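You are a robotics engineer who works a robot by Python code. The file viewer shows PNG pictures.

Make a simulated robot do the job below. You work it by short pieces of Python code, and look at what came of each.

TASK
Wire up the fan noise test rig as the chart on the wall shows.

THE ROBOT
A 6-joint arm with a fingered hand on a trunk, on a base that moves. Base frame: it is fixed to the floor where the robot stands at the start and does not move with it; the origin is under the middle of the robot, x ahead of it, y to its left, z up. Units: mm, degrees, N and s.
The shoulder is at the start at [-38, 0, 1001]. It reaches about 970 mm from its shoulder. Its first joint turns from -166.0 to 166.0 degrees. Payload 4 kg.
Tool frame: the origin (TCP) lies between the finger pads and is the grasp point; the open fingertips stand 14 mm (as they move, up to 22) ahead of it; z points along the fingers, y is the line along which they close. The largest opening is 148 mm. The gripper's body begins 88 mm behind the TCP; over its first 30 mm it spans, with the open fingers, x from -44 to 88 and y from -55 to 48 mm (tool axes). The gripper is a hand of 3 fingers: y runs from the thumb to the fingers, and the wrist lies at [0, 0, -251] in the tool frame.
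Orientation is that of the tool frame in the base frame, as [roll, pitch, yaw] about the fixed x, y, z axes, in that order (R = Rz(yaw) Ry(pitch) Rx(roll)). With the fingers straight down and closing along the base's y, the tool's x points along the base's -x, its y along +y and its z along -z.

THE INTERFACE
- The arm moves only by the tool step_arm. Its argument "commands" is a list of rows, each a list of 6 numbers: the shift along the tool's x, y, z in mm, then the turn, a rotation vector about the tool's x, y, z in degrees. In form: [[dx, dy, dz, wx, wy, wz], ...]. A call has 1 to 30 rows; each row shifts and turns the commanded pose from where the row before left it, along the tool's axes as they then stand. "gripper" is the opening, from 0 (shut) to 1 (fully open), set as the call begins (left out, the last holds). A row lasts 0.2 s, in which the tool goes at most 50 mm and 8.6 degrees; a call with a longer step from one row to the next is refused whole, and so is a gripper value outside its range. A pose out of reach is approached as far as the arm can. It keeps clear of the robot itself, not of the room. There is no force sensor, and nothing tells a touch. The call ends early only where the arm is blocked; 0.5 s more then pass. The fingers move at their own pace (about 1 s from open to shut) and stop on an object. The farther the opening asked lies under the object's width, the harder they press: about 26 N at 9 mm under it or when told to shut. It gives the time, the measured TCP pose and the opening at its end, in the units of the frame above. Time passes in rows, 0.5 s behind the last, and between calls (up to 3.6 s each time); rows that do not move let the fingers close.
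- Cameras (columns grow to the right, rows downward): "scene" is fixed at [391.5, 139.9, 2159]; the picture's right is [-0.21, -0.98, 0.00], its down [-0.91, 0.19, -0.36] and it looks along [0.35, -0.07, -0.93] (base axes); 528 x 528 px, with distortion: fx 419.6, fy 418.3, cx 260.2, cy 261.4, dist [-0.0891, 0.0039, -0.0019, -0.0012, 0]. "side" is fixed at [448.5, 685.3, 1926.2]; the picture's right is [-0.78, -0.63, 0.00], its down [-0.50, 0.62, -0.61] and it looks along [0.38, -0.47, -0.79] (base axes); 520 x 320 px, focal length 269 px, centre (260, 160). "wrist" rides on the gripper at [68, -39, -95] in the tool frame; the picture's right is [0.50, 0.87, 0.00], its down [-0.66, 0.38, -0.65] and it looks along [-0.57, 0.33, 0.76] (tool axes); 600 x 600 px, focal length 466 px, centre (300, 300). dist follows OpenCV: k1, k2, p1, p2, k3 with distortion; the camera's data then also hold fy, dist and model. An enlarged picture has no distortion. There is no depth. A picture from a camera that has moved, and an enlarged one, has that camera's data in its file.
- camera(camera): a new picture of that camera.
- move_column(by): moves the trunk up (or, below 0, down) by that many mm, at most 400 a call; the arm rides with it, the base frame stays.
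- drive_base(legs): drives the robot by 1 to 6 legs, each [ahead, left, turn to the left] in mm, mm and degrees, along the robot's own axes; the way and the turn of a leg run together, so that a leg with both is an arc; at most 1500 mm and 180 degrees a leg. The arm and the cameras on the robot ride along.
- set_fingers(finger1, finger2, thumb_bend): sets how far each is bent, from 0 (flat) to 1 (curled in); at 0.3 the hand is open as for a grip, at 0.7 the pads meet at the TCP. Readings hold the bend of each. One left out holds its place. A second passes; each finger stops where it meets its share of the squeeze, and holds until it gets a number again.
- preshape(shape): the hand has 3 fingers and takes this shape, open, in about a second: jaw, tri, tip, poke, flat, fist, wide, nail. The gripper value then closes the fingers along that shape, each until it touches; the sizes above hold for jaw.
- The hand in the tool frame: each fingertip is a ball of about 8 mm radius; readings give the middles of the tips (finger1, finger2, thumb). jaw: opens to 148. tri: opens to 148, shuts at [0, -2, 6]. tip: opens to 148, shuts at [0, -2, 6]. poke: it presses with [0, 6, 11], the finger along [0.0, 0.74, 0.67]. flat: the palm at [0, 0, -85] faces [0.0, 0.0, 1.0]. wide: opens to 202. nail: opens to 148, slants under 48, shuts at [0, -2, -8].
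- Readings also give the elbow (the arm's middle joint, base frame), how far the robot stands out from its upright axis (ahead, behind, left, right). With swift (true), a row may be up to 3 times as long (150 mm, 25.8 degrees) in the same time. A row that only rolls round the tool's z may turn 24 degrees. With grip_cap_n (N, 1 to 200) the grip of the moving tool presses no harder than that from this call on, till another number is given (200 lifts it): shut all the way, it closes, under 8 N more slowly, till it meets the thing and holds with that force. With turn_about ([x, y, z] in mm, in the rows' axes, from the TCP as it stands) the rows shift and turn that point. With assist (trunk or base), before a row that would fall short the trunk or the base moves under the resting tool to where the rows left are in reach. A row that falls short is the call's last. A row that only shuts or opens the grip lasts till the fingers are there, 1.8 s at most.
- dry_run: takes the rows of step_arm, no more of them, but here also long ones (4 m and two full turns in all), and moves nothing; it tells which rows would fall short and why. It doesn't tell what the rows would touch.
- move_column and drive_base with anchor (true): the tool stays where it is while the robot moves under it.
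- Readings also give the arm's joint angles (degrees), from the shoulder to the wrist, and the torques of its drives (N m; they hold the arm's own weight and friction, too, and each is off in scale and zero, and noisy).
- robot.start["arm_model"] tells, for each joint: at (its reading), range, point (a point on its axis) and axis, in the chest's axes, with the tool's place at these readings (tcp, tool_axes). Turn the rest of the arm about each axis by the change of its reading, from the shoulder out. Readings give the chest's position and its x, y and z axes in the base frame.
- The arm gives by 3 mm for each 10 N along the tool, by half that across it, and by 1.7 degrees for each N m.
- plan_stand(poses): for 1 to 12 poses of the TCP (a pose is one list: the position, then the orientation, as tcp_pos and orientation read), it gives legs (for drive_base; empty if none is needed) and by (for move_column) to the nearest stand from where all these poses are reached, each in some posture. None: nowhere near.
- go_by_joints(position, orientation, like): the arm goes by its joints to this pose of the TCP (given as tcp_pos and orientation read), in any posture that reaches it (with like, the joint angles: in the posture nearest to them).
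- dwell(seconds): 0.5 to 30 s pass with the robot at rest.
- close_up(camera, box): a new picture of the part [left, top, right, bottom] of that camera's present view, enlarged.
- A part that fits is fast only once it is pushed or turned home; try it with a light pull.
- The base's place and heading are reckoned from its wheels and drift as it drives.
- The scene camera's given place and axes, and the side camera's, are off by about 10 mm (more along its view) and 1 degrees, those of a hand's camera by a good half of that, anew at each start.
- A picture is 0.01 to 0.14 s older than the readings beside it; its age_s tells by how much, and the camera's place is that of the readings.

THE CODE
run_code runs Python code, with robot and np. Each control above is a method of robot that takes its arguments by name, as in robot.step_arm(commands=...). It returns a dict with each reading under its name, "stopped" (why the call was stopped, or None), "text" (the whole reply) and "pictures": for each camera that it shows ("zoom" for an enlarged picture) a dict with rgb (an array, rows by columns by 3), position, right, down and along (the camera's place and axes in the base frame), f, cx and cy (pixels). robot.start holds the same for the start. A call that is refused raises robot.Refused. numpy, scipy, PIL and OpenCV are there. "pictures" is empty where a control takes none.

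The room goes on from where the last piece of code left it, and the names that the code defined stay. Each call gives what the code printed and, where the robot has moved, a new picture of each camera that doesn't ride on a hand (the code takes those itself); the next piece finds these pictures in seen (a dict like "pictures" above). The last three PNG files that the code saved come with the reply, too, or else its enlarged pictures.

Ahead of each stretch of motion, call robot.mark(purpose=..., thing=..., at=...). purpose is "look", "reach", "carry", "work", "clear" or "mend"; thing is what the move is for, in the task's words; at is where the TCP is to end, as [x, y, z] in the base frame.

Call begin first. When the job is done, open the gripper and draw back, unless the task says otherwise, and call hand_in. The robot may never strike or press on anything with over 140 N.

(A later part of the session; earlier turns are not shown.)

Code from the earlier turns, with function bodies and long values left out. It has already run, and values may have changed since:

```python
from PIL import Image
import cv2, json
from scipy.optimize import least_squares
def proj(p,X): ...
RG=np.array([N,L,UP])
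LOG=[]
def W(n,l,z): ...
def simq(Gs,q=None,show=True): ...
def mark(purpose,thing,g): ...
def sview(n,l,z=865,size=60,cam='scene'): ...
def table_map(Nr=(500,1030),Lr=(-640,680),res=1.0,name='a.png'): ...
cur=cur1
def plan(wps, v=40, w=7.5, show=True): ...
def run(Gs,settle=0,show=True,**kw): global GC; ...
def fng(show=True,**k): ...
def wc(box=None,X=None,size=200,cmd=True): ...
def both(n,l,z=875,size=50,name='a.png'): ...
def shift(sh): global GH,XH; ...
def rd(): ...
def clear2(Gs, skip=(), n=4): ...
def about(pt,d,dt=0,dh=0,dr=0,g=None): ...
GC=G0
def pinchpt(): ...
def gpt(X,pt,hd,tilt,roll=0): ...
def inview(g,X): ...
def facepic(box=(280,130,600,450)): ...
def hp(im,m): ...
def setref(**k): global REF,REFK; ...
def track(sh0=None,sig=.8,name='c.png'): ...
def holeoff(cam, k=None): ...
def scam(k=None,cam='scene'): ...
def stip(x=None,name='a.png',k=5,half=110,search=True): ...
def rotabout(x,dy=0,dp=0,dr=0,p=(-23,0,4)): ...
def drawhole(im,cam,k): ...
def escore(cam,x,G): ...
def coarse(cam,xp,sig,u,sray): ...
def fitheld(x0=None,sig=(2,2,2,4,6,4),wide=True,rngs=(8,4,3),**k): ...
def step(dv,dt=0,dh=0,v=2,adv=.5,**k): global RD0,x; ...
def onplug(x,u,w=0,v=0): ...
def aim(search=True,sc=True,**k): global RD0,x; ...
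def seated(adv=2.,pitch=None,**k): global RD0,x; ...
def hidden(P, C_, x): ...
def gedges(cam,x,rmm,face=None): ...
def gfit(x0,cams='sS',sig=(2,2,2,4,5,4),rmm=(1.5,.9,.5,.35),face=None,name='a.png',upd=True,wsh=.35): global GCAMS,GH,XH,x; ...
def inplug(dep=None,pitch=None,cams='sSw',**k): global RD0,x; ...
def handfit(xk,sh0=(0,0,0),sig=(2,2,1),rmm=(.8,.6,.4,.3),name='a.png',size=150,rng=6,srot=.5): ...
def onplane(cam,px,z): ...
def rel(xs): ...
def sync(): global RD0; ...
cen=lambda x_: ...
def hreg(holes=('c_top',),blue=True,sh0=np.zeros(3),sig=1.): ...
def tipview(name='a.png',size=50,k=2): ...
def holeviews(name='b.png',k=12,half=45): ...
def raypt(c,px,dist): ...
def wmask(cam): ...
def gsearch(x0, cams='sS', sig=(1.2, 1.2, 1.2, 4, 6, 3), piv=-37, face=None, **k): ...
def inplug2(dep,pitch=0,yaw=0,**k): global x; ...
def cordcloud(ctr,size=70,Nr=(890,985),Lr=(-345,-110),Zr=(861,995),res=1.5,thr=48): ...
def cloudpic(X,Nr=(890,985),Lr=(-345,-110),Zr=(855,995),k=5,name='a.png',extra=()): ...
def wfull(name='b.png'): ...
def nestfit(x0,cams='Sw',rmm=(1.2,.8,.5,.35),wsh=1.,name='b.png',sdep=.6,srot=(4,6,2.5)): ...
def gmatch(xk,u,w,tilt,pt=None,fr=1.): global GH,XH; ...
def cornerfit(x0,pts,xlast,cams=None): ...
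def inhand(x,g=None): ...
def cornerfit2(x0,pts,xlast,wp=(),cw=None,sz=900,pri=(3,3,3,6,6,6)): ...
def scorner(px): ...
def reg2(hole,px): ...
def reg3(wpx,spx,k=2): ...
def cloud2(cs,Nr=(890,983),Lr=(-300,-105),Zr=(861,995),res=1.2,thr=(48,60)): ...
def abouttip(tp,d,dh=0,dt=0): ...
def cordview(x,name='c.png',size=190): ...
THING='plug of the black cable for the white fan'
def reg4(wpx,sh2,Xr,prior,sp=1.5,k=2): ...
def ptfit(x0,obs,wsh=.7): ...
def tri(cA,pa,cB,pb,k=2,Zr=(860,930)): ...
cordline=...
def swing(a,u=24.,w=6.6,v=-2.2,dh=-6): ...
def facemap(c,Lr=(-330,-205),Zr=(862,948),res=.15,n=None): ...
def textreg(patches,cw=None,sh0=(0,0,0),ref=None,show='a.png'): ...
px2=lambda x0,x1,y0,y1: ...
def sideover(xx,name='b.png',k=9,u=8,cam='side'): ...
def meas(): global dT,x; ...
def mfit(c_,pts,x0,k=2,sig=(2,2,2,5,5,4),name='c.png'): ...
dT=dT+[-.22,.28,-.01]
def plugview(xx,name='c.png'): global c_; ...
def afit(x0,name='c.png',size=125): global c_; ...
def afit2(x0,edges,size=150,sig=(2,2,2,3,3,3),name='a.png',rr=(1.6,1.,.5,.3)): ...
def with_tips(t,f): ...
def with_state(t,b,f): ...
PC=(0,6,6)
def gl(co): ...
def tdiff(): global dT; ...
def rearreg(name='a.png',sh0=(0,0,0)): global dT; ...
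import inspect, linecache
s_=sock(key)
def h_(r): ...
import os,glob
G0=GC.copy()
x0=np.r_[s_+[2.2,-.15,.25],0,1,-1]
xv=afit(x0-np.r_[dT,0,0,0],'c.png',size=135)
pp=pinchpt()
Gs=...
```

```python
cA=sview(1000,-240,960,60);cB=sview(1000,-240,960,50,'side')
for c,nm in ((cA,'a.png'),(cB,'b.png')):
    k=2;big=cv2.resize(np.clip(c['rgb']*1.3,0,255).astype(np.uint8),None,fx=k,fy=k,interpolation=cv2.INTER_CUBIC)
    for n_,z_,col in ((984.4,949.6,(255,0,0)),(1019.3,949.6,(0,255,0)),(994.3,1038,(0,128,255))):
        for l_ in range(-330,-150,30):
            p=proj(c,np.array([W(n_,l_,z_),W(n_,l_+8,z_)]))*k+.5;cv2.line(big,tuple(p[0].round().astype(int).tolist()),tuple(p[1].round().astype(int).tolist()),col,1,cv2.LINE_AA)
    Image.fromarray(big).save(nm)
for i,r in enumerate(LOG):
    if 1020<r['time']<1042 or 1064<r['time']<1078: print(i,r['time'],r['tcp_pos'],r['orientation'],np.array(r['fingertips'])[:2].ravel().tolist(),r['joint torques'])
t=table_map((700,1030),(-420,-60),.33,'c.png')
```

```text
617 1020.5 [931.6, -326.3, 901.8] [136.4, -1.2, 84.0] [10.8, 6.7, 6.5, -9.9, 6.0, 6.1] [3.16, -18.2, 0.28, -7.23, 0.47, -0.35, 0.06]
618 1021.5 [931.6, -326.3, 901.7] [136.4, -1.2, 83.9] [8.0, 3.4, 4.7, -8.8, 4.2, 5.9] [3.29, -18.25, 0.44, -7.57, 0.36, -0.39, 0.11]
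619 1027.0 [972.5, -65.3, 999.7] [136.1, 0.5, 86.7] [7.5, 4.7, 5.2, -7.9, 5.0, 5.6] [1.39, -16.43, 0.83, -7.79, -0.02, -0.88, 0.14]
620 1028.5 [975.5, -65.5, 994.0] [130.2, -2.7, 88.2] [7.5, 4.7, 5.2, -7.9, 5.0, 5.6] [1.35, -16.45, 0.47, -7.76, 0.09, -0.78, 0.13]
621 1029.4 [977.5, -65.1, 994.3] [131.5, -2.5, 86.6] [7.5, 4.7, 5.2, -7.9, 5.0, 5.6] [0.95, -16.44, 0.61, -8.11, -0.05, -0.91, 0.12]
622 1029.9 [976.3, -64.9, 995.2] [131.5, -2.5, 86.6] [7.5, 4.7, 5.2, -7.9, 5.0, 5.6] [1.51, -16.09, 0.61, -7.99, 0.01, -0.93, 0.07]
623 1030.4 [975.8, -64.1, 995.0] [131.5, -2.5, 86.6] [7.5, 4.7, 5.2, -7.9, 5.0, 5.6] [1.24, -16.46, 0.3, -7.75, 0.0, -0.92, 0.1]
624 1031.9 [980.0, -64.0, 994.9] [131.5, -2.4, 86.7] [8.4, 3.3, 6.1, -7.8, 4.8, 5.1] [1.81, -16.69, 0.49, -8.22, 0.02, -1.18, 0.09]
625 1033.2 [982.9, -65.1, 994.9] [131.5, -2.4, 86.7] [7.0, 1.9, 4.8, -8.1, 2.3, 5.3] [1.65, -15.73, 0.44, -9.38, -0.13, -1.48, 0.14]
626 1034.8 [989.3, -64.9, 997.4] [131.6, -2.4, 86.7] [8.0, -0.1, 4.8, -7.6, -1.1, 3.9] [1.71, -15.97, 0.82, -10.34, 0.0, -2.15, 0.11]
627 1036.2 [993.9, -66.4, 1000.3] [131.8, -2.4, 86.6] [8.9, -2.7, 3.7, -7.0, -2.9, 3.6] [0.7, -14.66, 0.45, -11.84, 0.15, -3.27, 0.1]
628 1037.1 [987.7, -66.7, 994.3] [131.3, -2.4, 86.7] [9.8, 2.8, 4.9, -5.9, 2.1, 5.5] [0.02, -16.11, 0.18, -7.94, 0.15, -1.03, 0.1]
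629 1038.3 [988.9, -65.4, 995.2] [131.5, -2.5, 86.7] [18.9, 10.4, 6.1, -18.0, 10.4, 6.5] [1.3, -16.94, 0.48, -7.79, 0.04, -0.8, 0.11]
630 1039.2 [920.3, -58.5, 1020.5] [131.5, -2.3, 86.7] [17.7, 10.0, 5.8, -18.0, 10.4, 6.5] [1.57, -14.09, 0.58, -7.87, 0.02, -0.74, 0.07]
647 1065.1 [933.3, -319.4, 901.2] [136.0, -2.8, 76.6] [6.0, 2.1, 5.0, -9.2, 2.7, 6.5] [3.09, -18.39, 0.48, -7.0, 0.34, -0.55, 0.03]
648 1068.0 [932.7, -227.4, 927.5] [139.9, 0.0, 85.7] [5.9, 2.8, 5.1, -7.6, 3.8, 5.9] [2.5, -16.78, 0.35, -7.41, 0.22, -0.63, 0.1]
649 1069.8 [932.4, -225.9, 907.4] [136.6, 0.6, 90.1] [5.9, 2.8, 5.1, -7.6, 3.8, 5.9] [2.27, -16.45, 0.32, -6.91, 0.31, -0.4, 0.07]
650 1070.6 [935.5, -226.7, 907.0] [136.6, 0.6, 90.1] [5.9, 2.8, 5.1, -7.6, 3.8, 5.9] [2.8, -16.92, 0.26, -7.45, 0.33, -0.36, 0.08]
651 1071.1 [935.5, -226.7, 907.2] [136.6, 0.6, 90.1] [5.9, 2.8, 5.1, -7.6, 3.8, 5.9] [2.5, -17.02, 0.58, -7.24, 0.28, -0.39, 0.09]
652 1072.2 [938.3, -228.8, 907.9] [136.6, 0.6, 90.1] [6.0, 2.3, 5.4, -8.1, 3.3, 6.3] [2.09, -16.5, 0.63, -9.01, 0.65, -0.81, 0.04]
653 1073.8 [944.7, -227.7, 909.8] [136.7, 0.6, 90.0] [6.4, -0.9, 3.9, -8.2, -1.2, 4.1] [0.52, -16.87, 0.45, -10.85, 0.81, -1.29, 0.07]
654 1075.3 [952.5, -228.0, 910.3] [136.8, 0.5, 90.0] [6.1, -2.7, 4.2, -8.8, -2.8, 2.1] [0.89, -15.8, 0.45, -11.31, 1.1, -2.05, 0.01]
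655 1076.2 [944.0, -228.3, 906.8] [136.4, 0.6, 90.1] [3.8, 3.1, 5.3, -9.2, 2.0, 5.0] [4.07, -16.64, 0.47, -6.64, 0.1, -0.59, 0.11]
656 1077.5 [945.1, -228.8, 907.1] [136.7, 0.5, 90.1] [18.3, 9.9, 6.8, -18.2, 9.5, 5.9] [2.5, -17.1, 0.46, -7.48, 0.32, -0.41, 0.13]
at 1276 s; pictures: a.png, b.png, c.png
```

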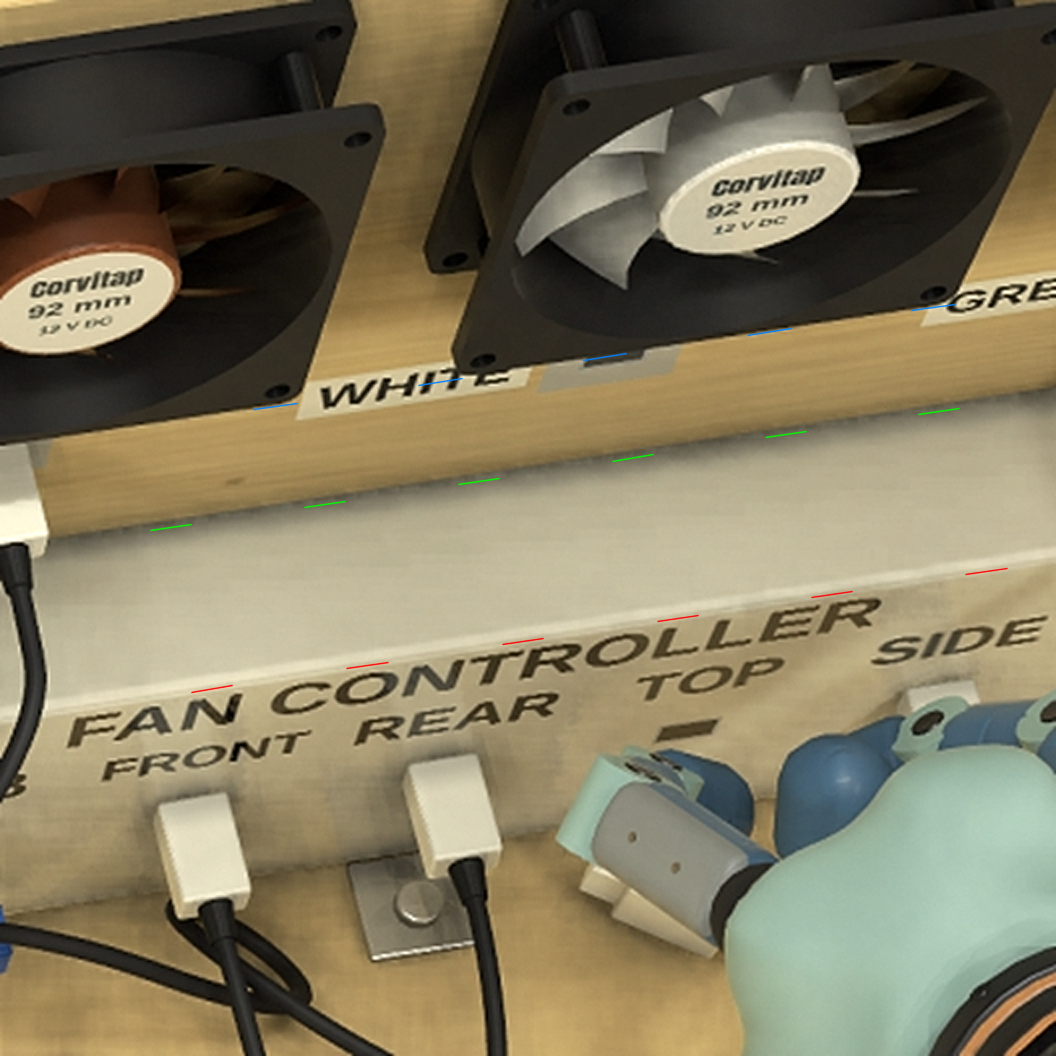

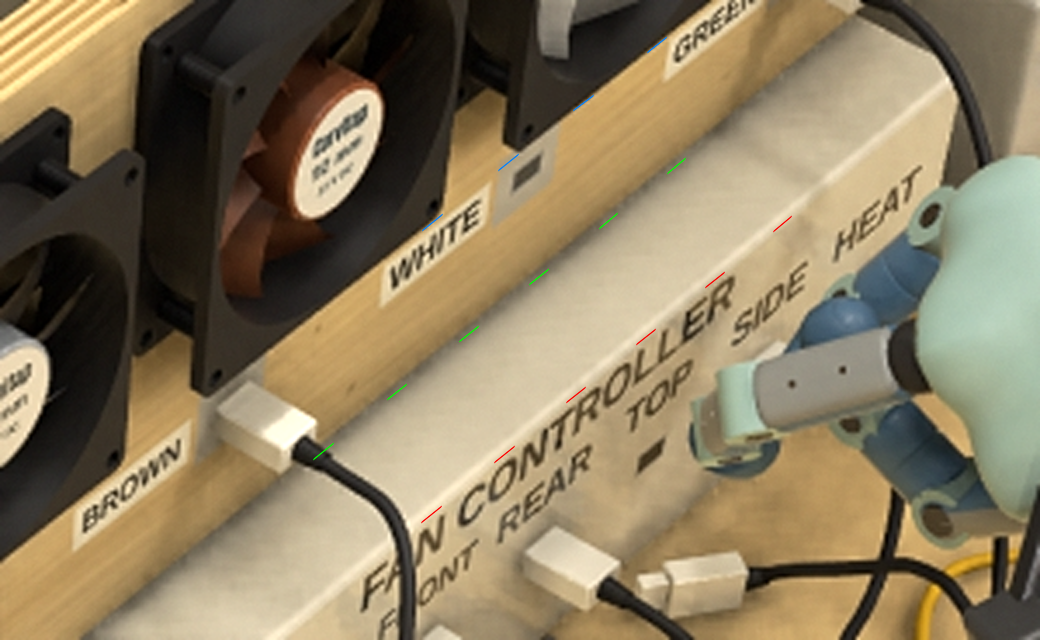

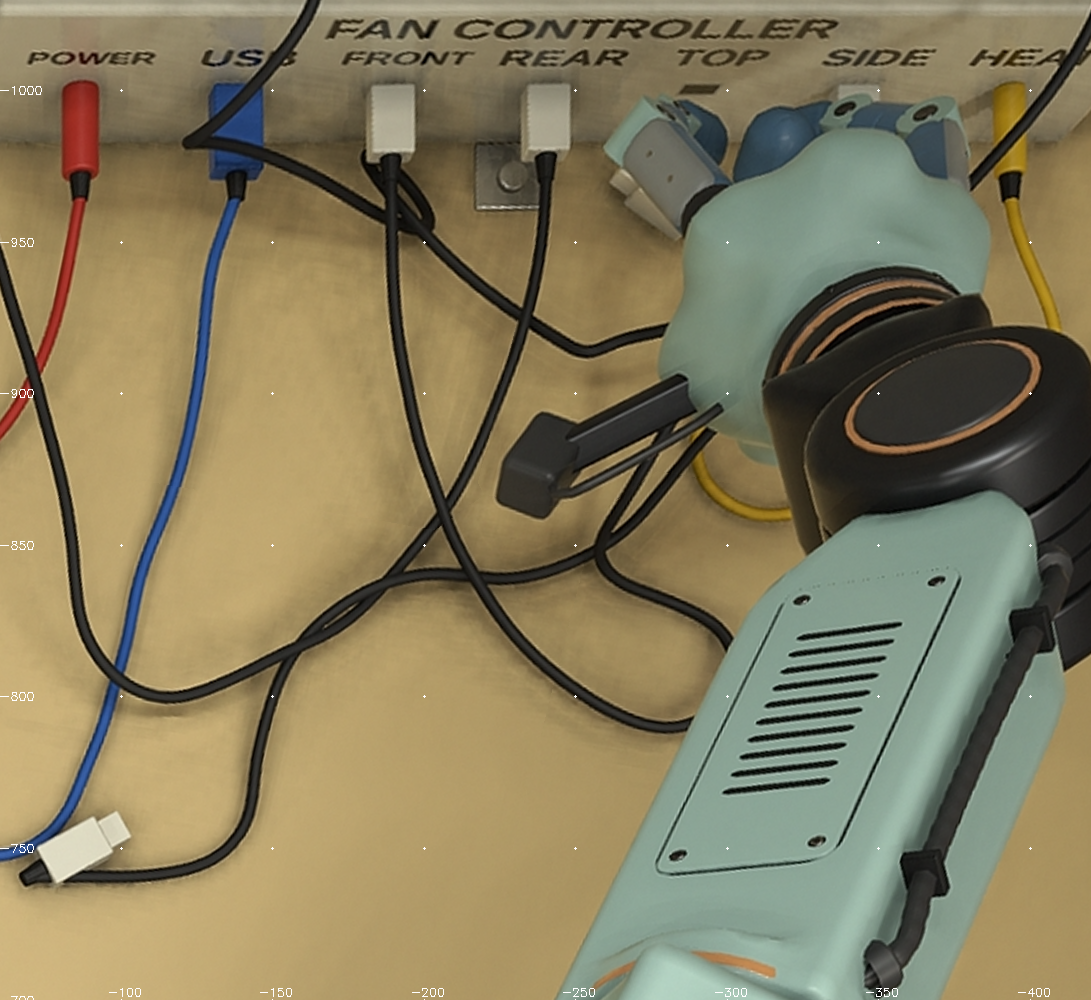

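```python
fl=sorted(glob.glob('*.png'));print(len(fl),fl[:5],fl[-12:],os.getcwd(),os.listdir('.')[:20])
for d in ('/tmp','..'):
    try: print(d,len(os.listdir(d)),os.listdir(d)[:15])
    except Exception as e: print(e)
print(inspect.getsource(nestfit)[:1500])
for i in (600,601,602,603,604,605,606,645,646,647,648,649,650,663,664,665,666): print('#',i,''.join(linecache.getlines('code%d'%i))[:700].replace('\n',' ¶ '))
```

```text
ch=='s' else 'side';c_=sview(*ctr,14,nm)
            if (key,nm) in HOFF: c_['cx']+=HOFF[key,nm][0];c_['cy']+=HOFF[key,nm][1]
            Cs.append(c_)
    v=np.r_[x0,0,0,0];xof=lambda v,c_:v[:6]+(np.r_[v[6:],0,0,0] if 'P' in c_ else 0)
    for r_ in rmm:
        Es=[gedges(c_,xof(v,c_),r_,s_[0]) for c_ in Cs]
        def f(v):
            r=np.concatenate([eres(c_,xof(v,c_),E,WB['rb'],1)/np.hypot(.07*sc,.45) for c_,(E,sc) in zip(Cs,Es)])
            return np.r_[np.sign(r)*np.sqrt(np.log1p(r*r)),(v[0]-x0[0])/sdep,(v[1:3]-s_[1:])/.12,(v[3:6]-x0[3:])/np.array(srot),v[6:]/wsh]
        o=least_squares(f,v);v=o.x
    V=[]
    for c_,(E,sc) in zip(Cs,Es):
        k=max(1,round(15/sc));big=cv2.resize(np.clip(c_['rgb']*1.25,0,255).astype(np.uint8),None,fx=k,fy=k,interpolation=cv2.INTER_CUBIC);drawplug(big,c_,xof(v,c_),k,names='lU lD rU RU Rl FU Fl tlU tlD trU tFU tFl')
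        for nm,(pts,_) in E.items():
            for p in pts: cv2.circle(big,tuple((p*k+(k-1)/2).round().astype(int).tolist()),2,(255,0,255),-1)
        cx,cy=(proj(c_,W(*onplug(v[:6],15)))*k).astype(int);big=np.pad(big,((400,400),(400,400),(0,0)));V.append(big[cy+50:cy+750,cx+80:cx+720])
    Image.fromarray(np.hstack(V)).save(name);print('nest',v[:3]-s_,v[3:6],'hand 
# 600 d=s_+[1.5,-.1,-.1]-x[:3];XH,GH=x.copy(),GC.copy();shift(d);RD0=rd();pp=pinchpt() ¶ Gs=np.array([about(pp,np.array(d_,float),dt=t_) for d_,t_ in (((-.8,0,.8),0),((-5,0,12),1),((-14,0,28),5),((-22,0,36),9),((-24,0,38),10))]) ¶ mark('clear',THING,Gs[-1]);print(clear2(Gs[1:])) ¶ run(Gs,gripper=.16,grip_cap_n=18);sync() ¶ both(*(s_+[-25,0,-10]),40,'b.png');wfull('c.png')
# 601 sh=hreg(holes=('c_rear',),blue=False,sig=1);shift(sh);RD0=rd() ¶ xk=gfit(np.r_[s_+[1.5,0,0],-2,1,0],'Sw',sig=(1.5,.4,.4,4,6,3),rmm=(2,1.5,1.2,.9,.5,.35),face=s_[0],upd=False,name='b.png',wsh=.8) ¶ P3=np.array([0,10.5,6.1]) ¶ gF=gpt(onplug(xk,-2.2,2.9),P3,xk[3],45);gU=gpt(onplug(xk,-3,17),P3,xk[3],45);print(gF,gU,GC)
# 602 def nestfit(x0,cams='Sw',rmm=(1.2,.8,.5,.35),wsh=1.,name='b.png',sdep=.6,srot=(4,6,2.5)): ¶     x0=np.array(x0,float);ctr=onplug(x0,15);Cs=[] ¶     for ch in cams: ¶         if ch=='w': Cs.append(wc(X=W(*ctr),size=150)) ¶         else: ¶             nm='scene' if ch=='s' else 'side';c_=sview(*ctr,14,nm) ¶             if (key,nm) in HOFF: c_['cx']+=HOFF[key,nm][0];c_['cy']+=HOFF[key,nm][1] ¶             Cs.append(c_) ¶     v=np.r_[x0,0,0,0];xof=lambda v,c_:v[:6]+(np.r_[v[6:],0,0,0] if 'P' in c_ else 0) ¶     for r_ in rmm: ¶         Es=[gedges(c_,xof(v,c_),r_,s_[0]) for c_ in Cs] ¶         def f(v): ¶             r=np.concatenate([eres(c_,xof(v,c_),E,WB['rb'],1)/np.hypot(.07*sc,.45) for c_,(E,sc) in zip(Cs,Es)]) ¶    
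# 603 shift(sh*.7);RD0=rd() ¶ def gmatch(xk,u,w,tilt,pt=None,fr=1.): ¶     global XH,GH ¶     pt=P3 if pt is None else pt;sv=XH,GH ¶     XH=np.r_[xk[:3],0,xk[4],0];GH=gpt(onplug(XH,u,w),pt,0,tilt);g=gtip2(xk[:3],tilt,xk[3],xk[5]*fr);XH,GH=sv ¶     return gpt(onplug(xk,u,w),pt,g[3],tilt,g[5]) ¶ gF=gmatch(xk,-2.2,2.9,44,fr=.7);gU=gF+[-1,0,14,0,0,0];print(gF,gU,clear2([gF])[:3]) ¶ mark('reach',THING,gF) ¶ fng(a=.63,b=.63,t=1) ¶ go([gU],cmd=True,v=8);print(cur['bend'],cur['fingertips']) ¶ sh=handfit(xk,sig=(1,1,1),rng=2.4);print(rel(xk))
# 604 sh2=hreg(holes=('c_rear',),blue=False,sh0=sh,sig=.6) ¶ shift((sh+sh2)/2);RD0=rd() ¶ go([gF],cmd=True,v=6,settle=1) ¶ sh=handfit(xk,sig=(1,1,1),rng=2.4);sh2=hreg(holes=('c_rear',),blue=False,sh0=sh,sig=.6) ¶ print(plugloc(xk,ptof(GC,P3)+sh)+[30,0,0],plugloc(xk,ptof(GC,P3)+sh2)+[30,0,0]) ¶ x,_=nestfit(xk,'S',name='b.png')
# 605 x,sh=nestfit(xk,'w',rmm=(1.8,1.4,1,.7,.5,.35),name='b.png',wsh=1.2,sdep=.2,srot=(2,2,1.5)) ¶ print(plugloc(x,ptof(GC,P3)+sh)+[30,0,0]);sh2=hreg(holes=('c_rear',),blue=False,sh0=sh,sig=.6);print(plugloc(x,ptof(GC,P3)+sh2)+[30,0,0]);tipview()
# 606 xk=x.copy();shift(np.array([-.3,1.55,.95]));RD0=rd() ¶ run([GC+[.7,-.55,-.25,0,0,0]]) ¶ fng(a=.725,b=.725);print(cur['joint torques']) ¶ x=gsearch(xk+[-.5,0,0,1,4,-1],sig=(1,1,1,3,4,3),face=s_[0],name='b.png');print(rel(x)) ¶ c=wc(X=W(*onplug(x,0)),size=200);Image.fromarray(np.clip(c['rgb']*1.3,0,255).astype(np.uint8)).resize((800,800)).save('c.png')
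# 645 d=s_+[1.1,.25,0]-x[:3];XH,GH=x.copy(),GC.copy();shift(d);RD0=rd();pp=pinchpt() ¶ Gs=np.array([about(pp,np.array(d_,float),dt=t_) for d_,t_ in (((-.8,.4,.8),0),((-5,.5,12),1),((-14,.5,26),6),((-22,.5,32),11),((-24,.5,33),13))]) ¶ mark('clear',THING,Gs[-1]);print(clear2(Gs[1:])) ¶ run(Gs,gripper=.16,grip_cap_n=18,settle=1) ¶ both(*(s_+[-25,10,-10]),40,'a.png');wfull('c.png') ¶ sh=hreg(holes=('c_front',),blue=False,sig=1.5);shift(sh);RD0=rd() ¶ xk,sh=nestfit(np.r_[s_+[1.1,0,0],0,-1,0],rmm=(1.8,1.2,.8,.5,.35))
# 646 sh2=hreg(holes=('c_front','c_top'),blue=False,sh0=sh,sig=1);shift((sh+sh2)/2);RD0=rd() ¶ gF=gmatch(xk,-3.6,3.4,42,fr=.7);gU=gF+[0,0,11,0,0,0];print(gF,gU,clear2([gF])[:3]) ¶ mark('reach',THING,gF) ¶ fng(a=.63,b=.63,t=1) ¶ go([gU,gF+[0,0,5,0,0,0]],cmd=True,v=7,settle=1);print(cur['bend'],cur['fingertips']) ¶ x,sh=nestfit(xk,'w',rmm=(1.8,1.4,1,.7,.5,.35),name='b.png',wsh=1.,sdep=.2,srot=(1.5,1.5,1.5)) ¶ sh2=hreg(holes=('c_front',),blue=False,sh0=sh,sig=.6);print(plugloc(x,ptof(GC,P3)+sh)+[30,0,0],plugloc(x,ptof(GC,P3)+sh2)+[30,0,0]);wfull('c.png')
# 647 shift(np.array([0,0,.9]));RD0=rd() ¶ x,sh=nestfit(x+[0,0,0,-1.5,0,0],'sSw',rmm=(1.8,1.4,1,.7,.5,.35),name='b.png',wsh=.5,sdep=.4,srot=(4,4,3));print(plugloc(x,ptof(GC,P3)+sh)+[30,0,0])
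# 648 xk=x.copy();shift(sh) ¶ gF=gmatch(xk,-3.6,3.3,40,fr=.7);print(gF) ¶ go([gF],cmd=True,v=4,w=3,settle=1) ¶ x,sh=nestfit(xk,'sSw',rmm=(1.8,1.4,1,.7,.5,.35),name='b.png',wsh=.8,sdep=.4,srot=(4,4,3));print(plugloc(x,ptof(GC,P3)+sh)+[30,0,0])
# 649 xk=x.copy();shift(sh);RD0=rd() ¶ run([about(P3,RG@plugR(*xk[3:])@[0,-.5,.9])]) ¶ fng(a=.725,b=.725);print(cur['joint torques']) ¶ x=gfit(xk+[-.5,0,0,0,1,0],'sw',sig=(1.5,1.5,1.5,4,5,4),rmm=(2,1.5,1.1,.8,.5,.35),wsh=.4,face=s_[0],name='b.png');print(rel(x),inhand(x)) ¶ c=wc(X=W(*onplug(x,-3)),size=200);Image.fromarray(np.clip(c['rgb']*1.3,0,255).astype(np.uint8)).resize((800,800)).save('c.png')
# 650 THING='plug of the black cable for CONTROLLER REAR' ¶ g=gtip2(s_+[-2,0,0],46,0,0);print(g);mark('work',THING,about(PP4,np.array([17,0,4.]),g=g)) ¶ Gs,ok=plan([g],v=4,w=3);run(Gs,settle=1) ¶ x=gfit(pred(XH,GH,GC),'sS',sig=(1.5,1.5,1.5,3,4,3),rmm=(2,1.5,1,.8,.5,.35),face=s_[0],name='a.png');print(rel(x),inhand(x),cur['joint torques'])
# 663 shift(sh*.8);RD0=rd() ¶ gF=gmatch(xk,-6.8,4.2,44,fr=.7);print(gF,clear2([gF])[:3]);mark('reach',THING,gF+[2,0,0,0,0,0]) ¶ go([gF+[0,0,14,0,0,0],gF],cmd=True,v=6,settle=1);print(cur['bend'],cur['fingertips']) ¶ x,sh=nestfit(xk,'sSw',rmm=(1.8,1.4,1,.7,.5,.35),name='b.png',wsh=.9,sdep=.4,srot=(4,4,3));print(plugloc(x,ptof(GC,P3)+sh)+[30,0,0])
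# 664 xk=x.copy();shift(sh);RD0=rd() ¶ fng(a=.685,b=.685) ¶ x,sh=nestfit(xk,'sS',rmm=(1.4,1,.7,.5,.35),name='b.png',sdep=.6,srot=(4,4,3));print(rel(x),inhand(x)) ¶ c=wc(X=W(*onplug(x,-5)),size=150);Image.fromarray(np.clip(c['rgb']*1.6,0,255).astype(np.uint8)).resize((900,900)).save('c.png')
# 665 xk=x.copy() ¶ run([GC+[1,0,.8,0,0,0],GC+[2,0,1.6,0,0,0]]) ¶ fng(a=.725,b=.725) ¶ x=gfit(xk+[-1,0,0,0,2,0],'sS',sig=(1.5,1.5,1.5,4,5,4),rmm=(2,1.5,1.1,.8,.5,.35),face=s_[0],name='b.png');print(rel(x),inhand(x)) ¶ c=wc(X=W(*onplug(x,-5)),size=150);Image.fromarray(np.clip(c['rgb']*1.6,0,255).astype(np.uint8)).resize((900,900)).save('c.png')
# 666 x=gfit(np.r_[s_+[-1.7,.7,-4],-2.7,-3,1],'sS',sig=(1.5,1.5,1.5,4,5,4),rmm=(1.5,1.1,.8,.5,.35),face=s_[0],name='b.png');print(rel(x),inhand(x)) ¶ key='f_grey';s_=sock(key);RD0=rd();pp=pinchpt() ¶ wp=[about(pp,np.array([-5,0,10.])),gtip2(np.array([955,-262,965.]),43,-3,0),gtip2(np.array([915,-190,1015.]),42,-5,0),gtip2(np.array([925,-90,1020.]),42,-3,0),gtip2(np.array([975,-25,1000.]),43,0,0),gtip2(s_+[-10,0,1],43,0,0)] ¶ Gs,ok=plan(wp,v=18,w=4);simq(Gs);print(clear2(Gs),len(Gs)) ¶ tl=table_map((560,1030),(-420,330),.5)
at 1276 s; pictures: none, as the robot has not moved
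```

```python
cW=wc(box=[0,0,600,600]);cB=sview(905,-295,890,34,'side')
for c,nm in ((cW,'a.png'),(cB,'b.png')):
    Image.fromarray(cv2.resize(np.clip(c['rgb']*1.4,0,255).astype(np.uint8),None,fx=2,fy=2,interpolation=cv2.INTER_CUBIC)).save(nm)
cA=sview(870,-275,885,40);Image.fromarray(cv2.resize(np.clip(cA['rgb']*1.4,0,255).astype(np.uint8),None,fx=2,fy=2,interpolation=cv2.INTER_CUBIC)).save('c.png')
```

```text
at 1276 s; pictures: a.png, b.png, c.png
```

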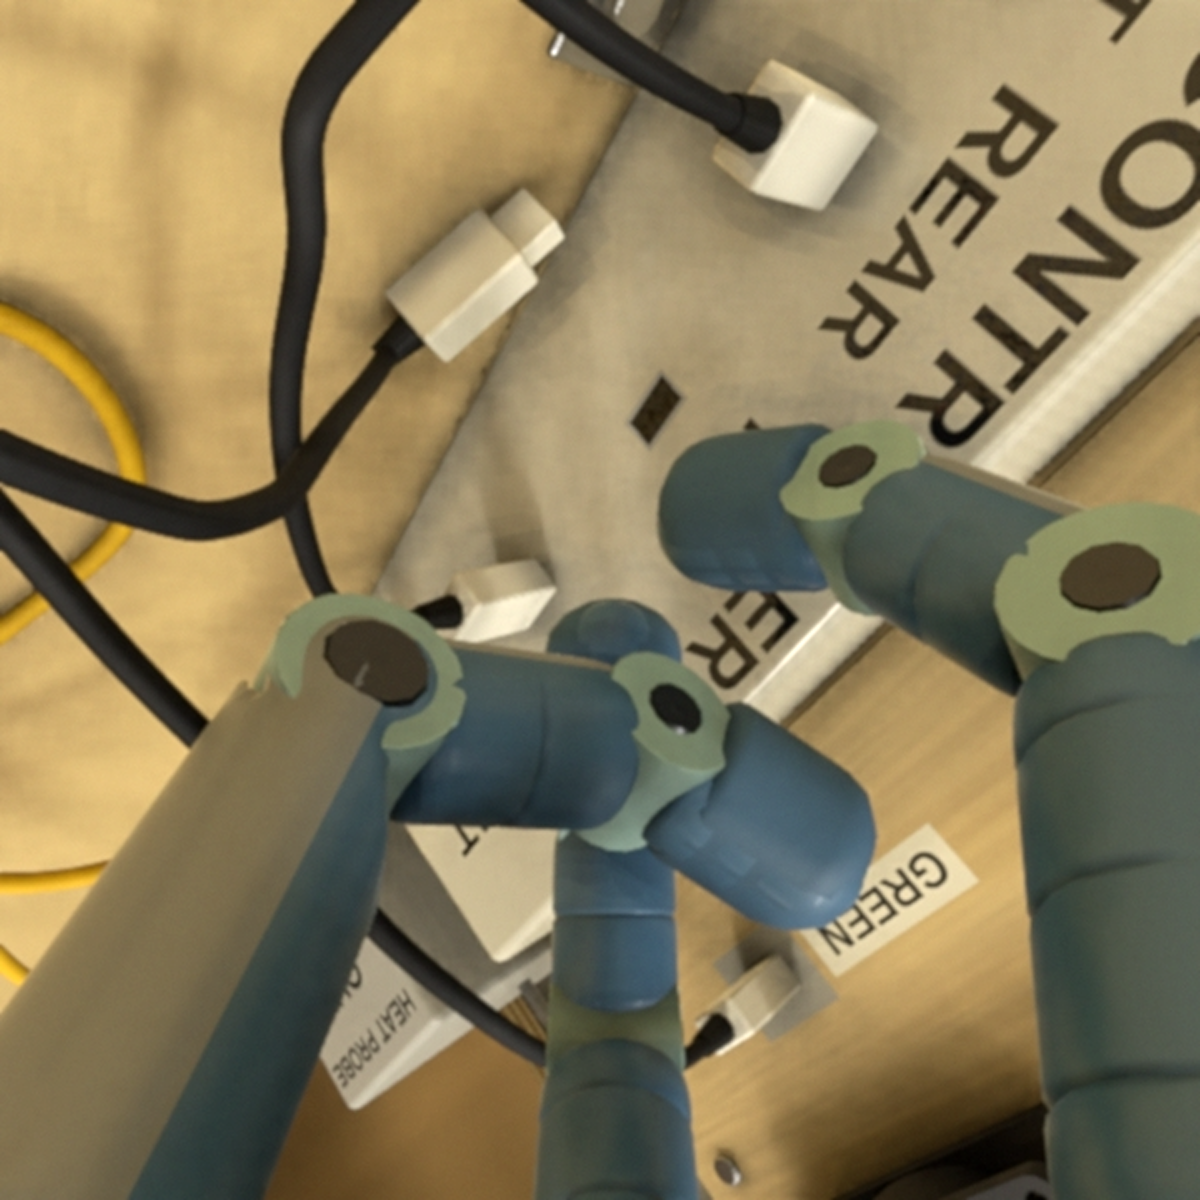

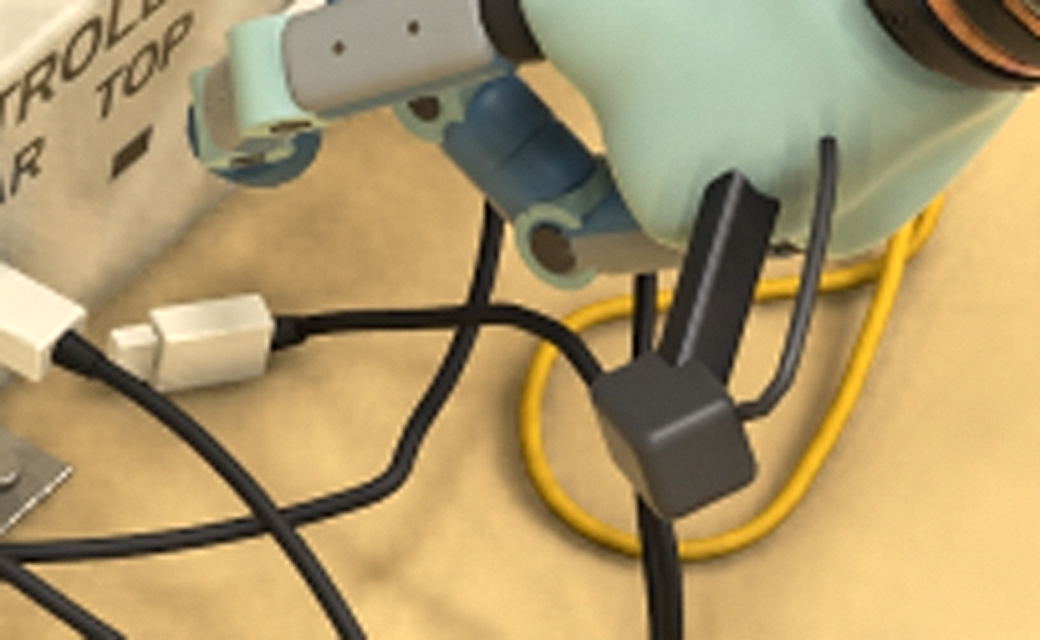

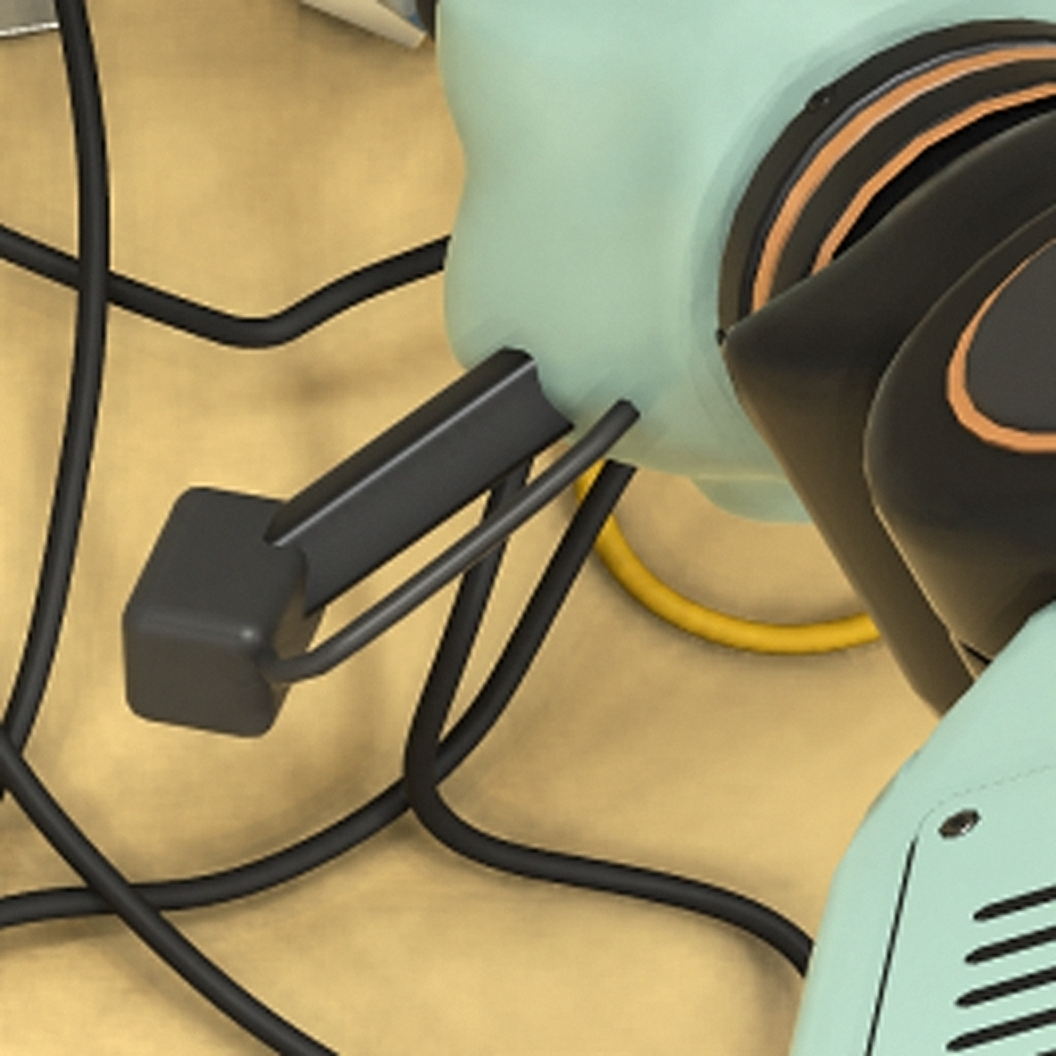

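```python
sideK2=[(300,325),(380,322),(460,316),(510,315),(555,335),(595,378),(635,445),(660,520),(670,580),(672,640)]
K2a=tri(cW,[(385,355),(345,410),(300,470),(255,510),(205,522),(150,510),(80,485),(5,455)],cB,sideK2);print(K2a)
K2b=tri(cA,[(515,470),(478,585),(440,690),(420,770)],cB,sideK2);print(K2b)
K4a=tri(cA,[(620,470),(575,560),(520,665),(455,745)],cB,[(645,275),(643,350),(645,430),(648,500),(655,570),(657,640)]);print(K4a)
K4b=tri(cW,[(5,505),(70,585),(140,670),(195,730)],cB,[(652,150),(648,215),(645,275),(643,350),(645,430),(648,500),(655,570),(657,640)],Zr=(860,950));print(K4b)
K1a=tri(cW,[(300,120),(305,220),(290,380),(295,490),(320,585)],cB,[(280,520),(380,490),(405,460),(450,375),(482,290),(494,210)]);print(K1a)
```

```text
[[ 947.2 -289.5  873.     0.1    5.5]
 [ 923.4 -282.4  894.2    0.1    3.8]
 [ 908.5 -280.   907.     0.2    3.2]
 [ 890.9 -268.5  922.8    0.1    8.2]
 [ 881.  -261.5  929.8    2.2    8.2]
 [ 876.9 -260.4  929.     2.1   23.8]
 [ 906.3 -319.2  867.8    0.    62. ]
 [ 873.8 -268.3  914.2    0.2   39.2]]
[[ 869.4 -263.3  917.5    0.2    1.5]
 [ 857.1 -256.7  911.8    0.1    2. ]
 [ 848.4 -252.3  900.     0.2    2.2]
 [ 841.8 -250.2  890.2    8.7    6. ]]
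[[ 874.4 -282.6  898.5    0.2    2.5]
 [ 867.8 -277.9  886.5    0.1    2.2]
 [ 859.  -271.1  875.2    0.1    2.2]
 [ 848.4 -259.   878.8    9.2    6.5]]
[[ 900.  -330.   860.     1.3   11.2]
 [ 897.6 -319.4  886.5    0.    18.5]
 [ 897.6 -314.4  906.2    0.    15.8]
 [ 912.2 -338.1  903.8    0.1   11. ]]
[[ 901.6 -244.7  897.     0.1    2.5]
 [ 901.3 -251.3  902.8    0.2    2. ]
 [ 908.5 -272.6  900.     0.1    2. ]
 [ 915.7 -291.   899.8    0.1    2. ]
 [ 925.2 -309.5  902.     3.5    3.8]]
at 1276 s; pictures: none, as the robot has not moved
```

```python
def curvefit(X0,obs,lam=.25):
    X0=np.array(X0,float);t0=np.linspace(0,1,len(X0));tt=np.linspace(0,1,300)
    from scipy.interpolate import CubicSpline
    def f(v):
        X=v.reshape(-1,3);Cv=CubicSpline(t0,X)(tt);r=[]
        for c,ps,sg in obs:
            uv=proj(c,Cv@RG)*2+.5;sc=2*c['f']/np.linalg.norm(Cv@RG-c['position'],axis=1)
            for p in ps:
                d=uv-np.array(p);i=min(np.linalg.norm(d,axis=1).argmin(),len(uv)-2);t_=uv[i+1]-uv[i];t_/=np.linalg.norm(t_);r.append((d[i,0]*t_[1]-d[i,1]*t_[0])/sc[i]/sg)
        seg=np.linalg.norm(np.diff(X,axis=0),axis=1)
        return np.r_[r,np.diff(X,2,axis=0).ravel()*lam,(X-X0).ravel()/15,np.diff(seg)*.3]
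    o=least_squares(f,X0.ravel());print(o.fun[:sum(len(p) for _,p,_ in obs)].round(1));return o.x.reshape(-1,3).round(1)
K2c=curvefit([(949,-291,870),(936,-287,882),(923,-283,894),(908,-279,906),(893,-273,916),(877,-266,919),(861,-259,914),(849,-252,900)],
 [(cW,[(385,355),(345,410),(300,470),(255,510),(205,522),(150,510),(80,485),(5,455)],1.),(cB,[(300,325),(380,322),(460,316),(510,315),(555,335),(595,378),(662,530),(670,580)],.5),(cA,[(515,470),(478,585),(440,690)],.4)]);print(K2c)
```

```text
[ 0.  -0.1  0.1 -0.5 -1.  -0.6 -0.2  0.  -0.   0.1  0.1 -0.1  0.7  0.3 -0.3  0.4  0.   0.1 -0.2]
[[ 944.5 -288.7  875.4]
 [ 931.4 -285.   886.9]
 [ 918.5 -281.7  898.4]
 [ 905.9 -278.7  909.4]
 [ 892.9 -274.4  917.3]
 [ 879.4 -268.3  918.9]
 [ 866.2 -261.7  916.7]
 [ 855.4 -255.9  909.5]]
at 1276 s; pictures: none, as the robot has not moved
```

```python
XC=np.array([882.,-269.5,918.6])
gC=gpt(XC+[0,0,-.6],PC,-24,32);mark('mend',THING,gC)
Gs,ok=plan([gpt(XC+[26,-7,27],PC,-13,37),gpt(XC+[3,-1,15],PC,-24,32),gC],v=14,w=6);simq(Gs);print(clear2(Gs))
if ok:
    run(Gs,settle=1);print(cur['bend'],cur['fingertips'])
    cordline(K2c[1:],'c.png',size=300);wfull('b.png');both(882,-275,915,30,'a.png')
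```

```text
9 rows 1 0 every row is in reach []
n 9 end q [21.  6. 99.  5. 31.  1.] min [ 21.   6.  93.   5.  30. -59.] max [28. 13. 99. 48. 33.  1.] step [ 2.  2.  2.  9.  2. 13.] err 0.0
[(32.7, 'device', 'f1tip'), (33.1, 'device', 'f2tip'), (42.7, 'c_rear', 'f1tip'), (42.8, 'c_side', 'f2tip')]
t 1277.7 g [ 874.91 -268.13  930.17  -24.03   32.2    -0.1 ] err [-1.48 -1.13 -0.5  -0.03  0.2  -0.1 ] q [21.5  6.  99.4  4.9 30.3  0.8] tips [[17.3, 10.7, 6.1], [-18.3, 10.1, 6.3]]
[0.63, 0.63, 0.99] [[17.3, 10.7, 6.1], [-18.3, 10.1, 6.3], [0.5, 27.7, -37.9]]
at 1278 s; pictures: scene, side, c.png, b.png, a.png
```

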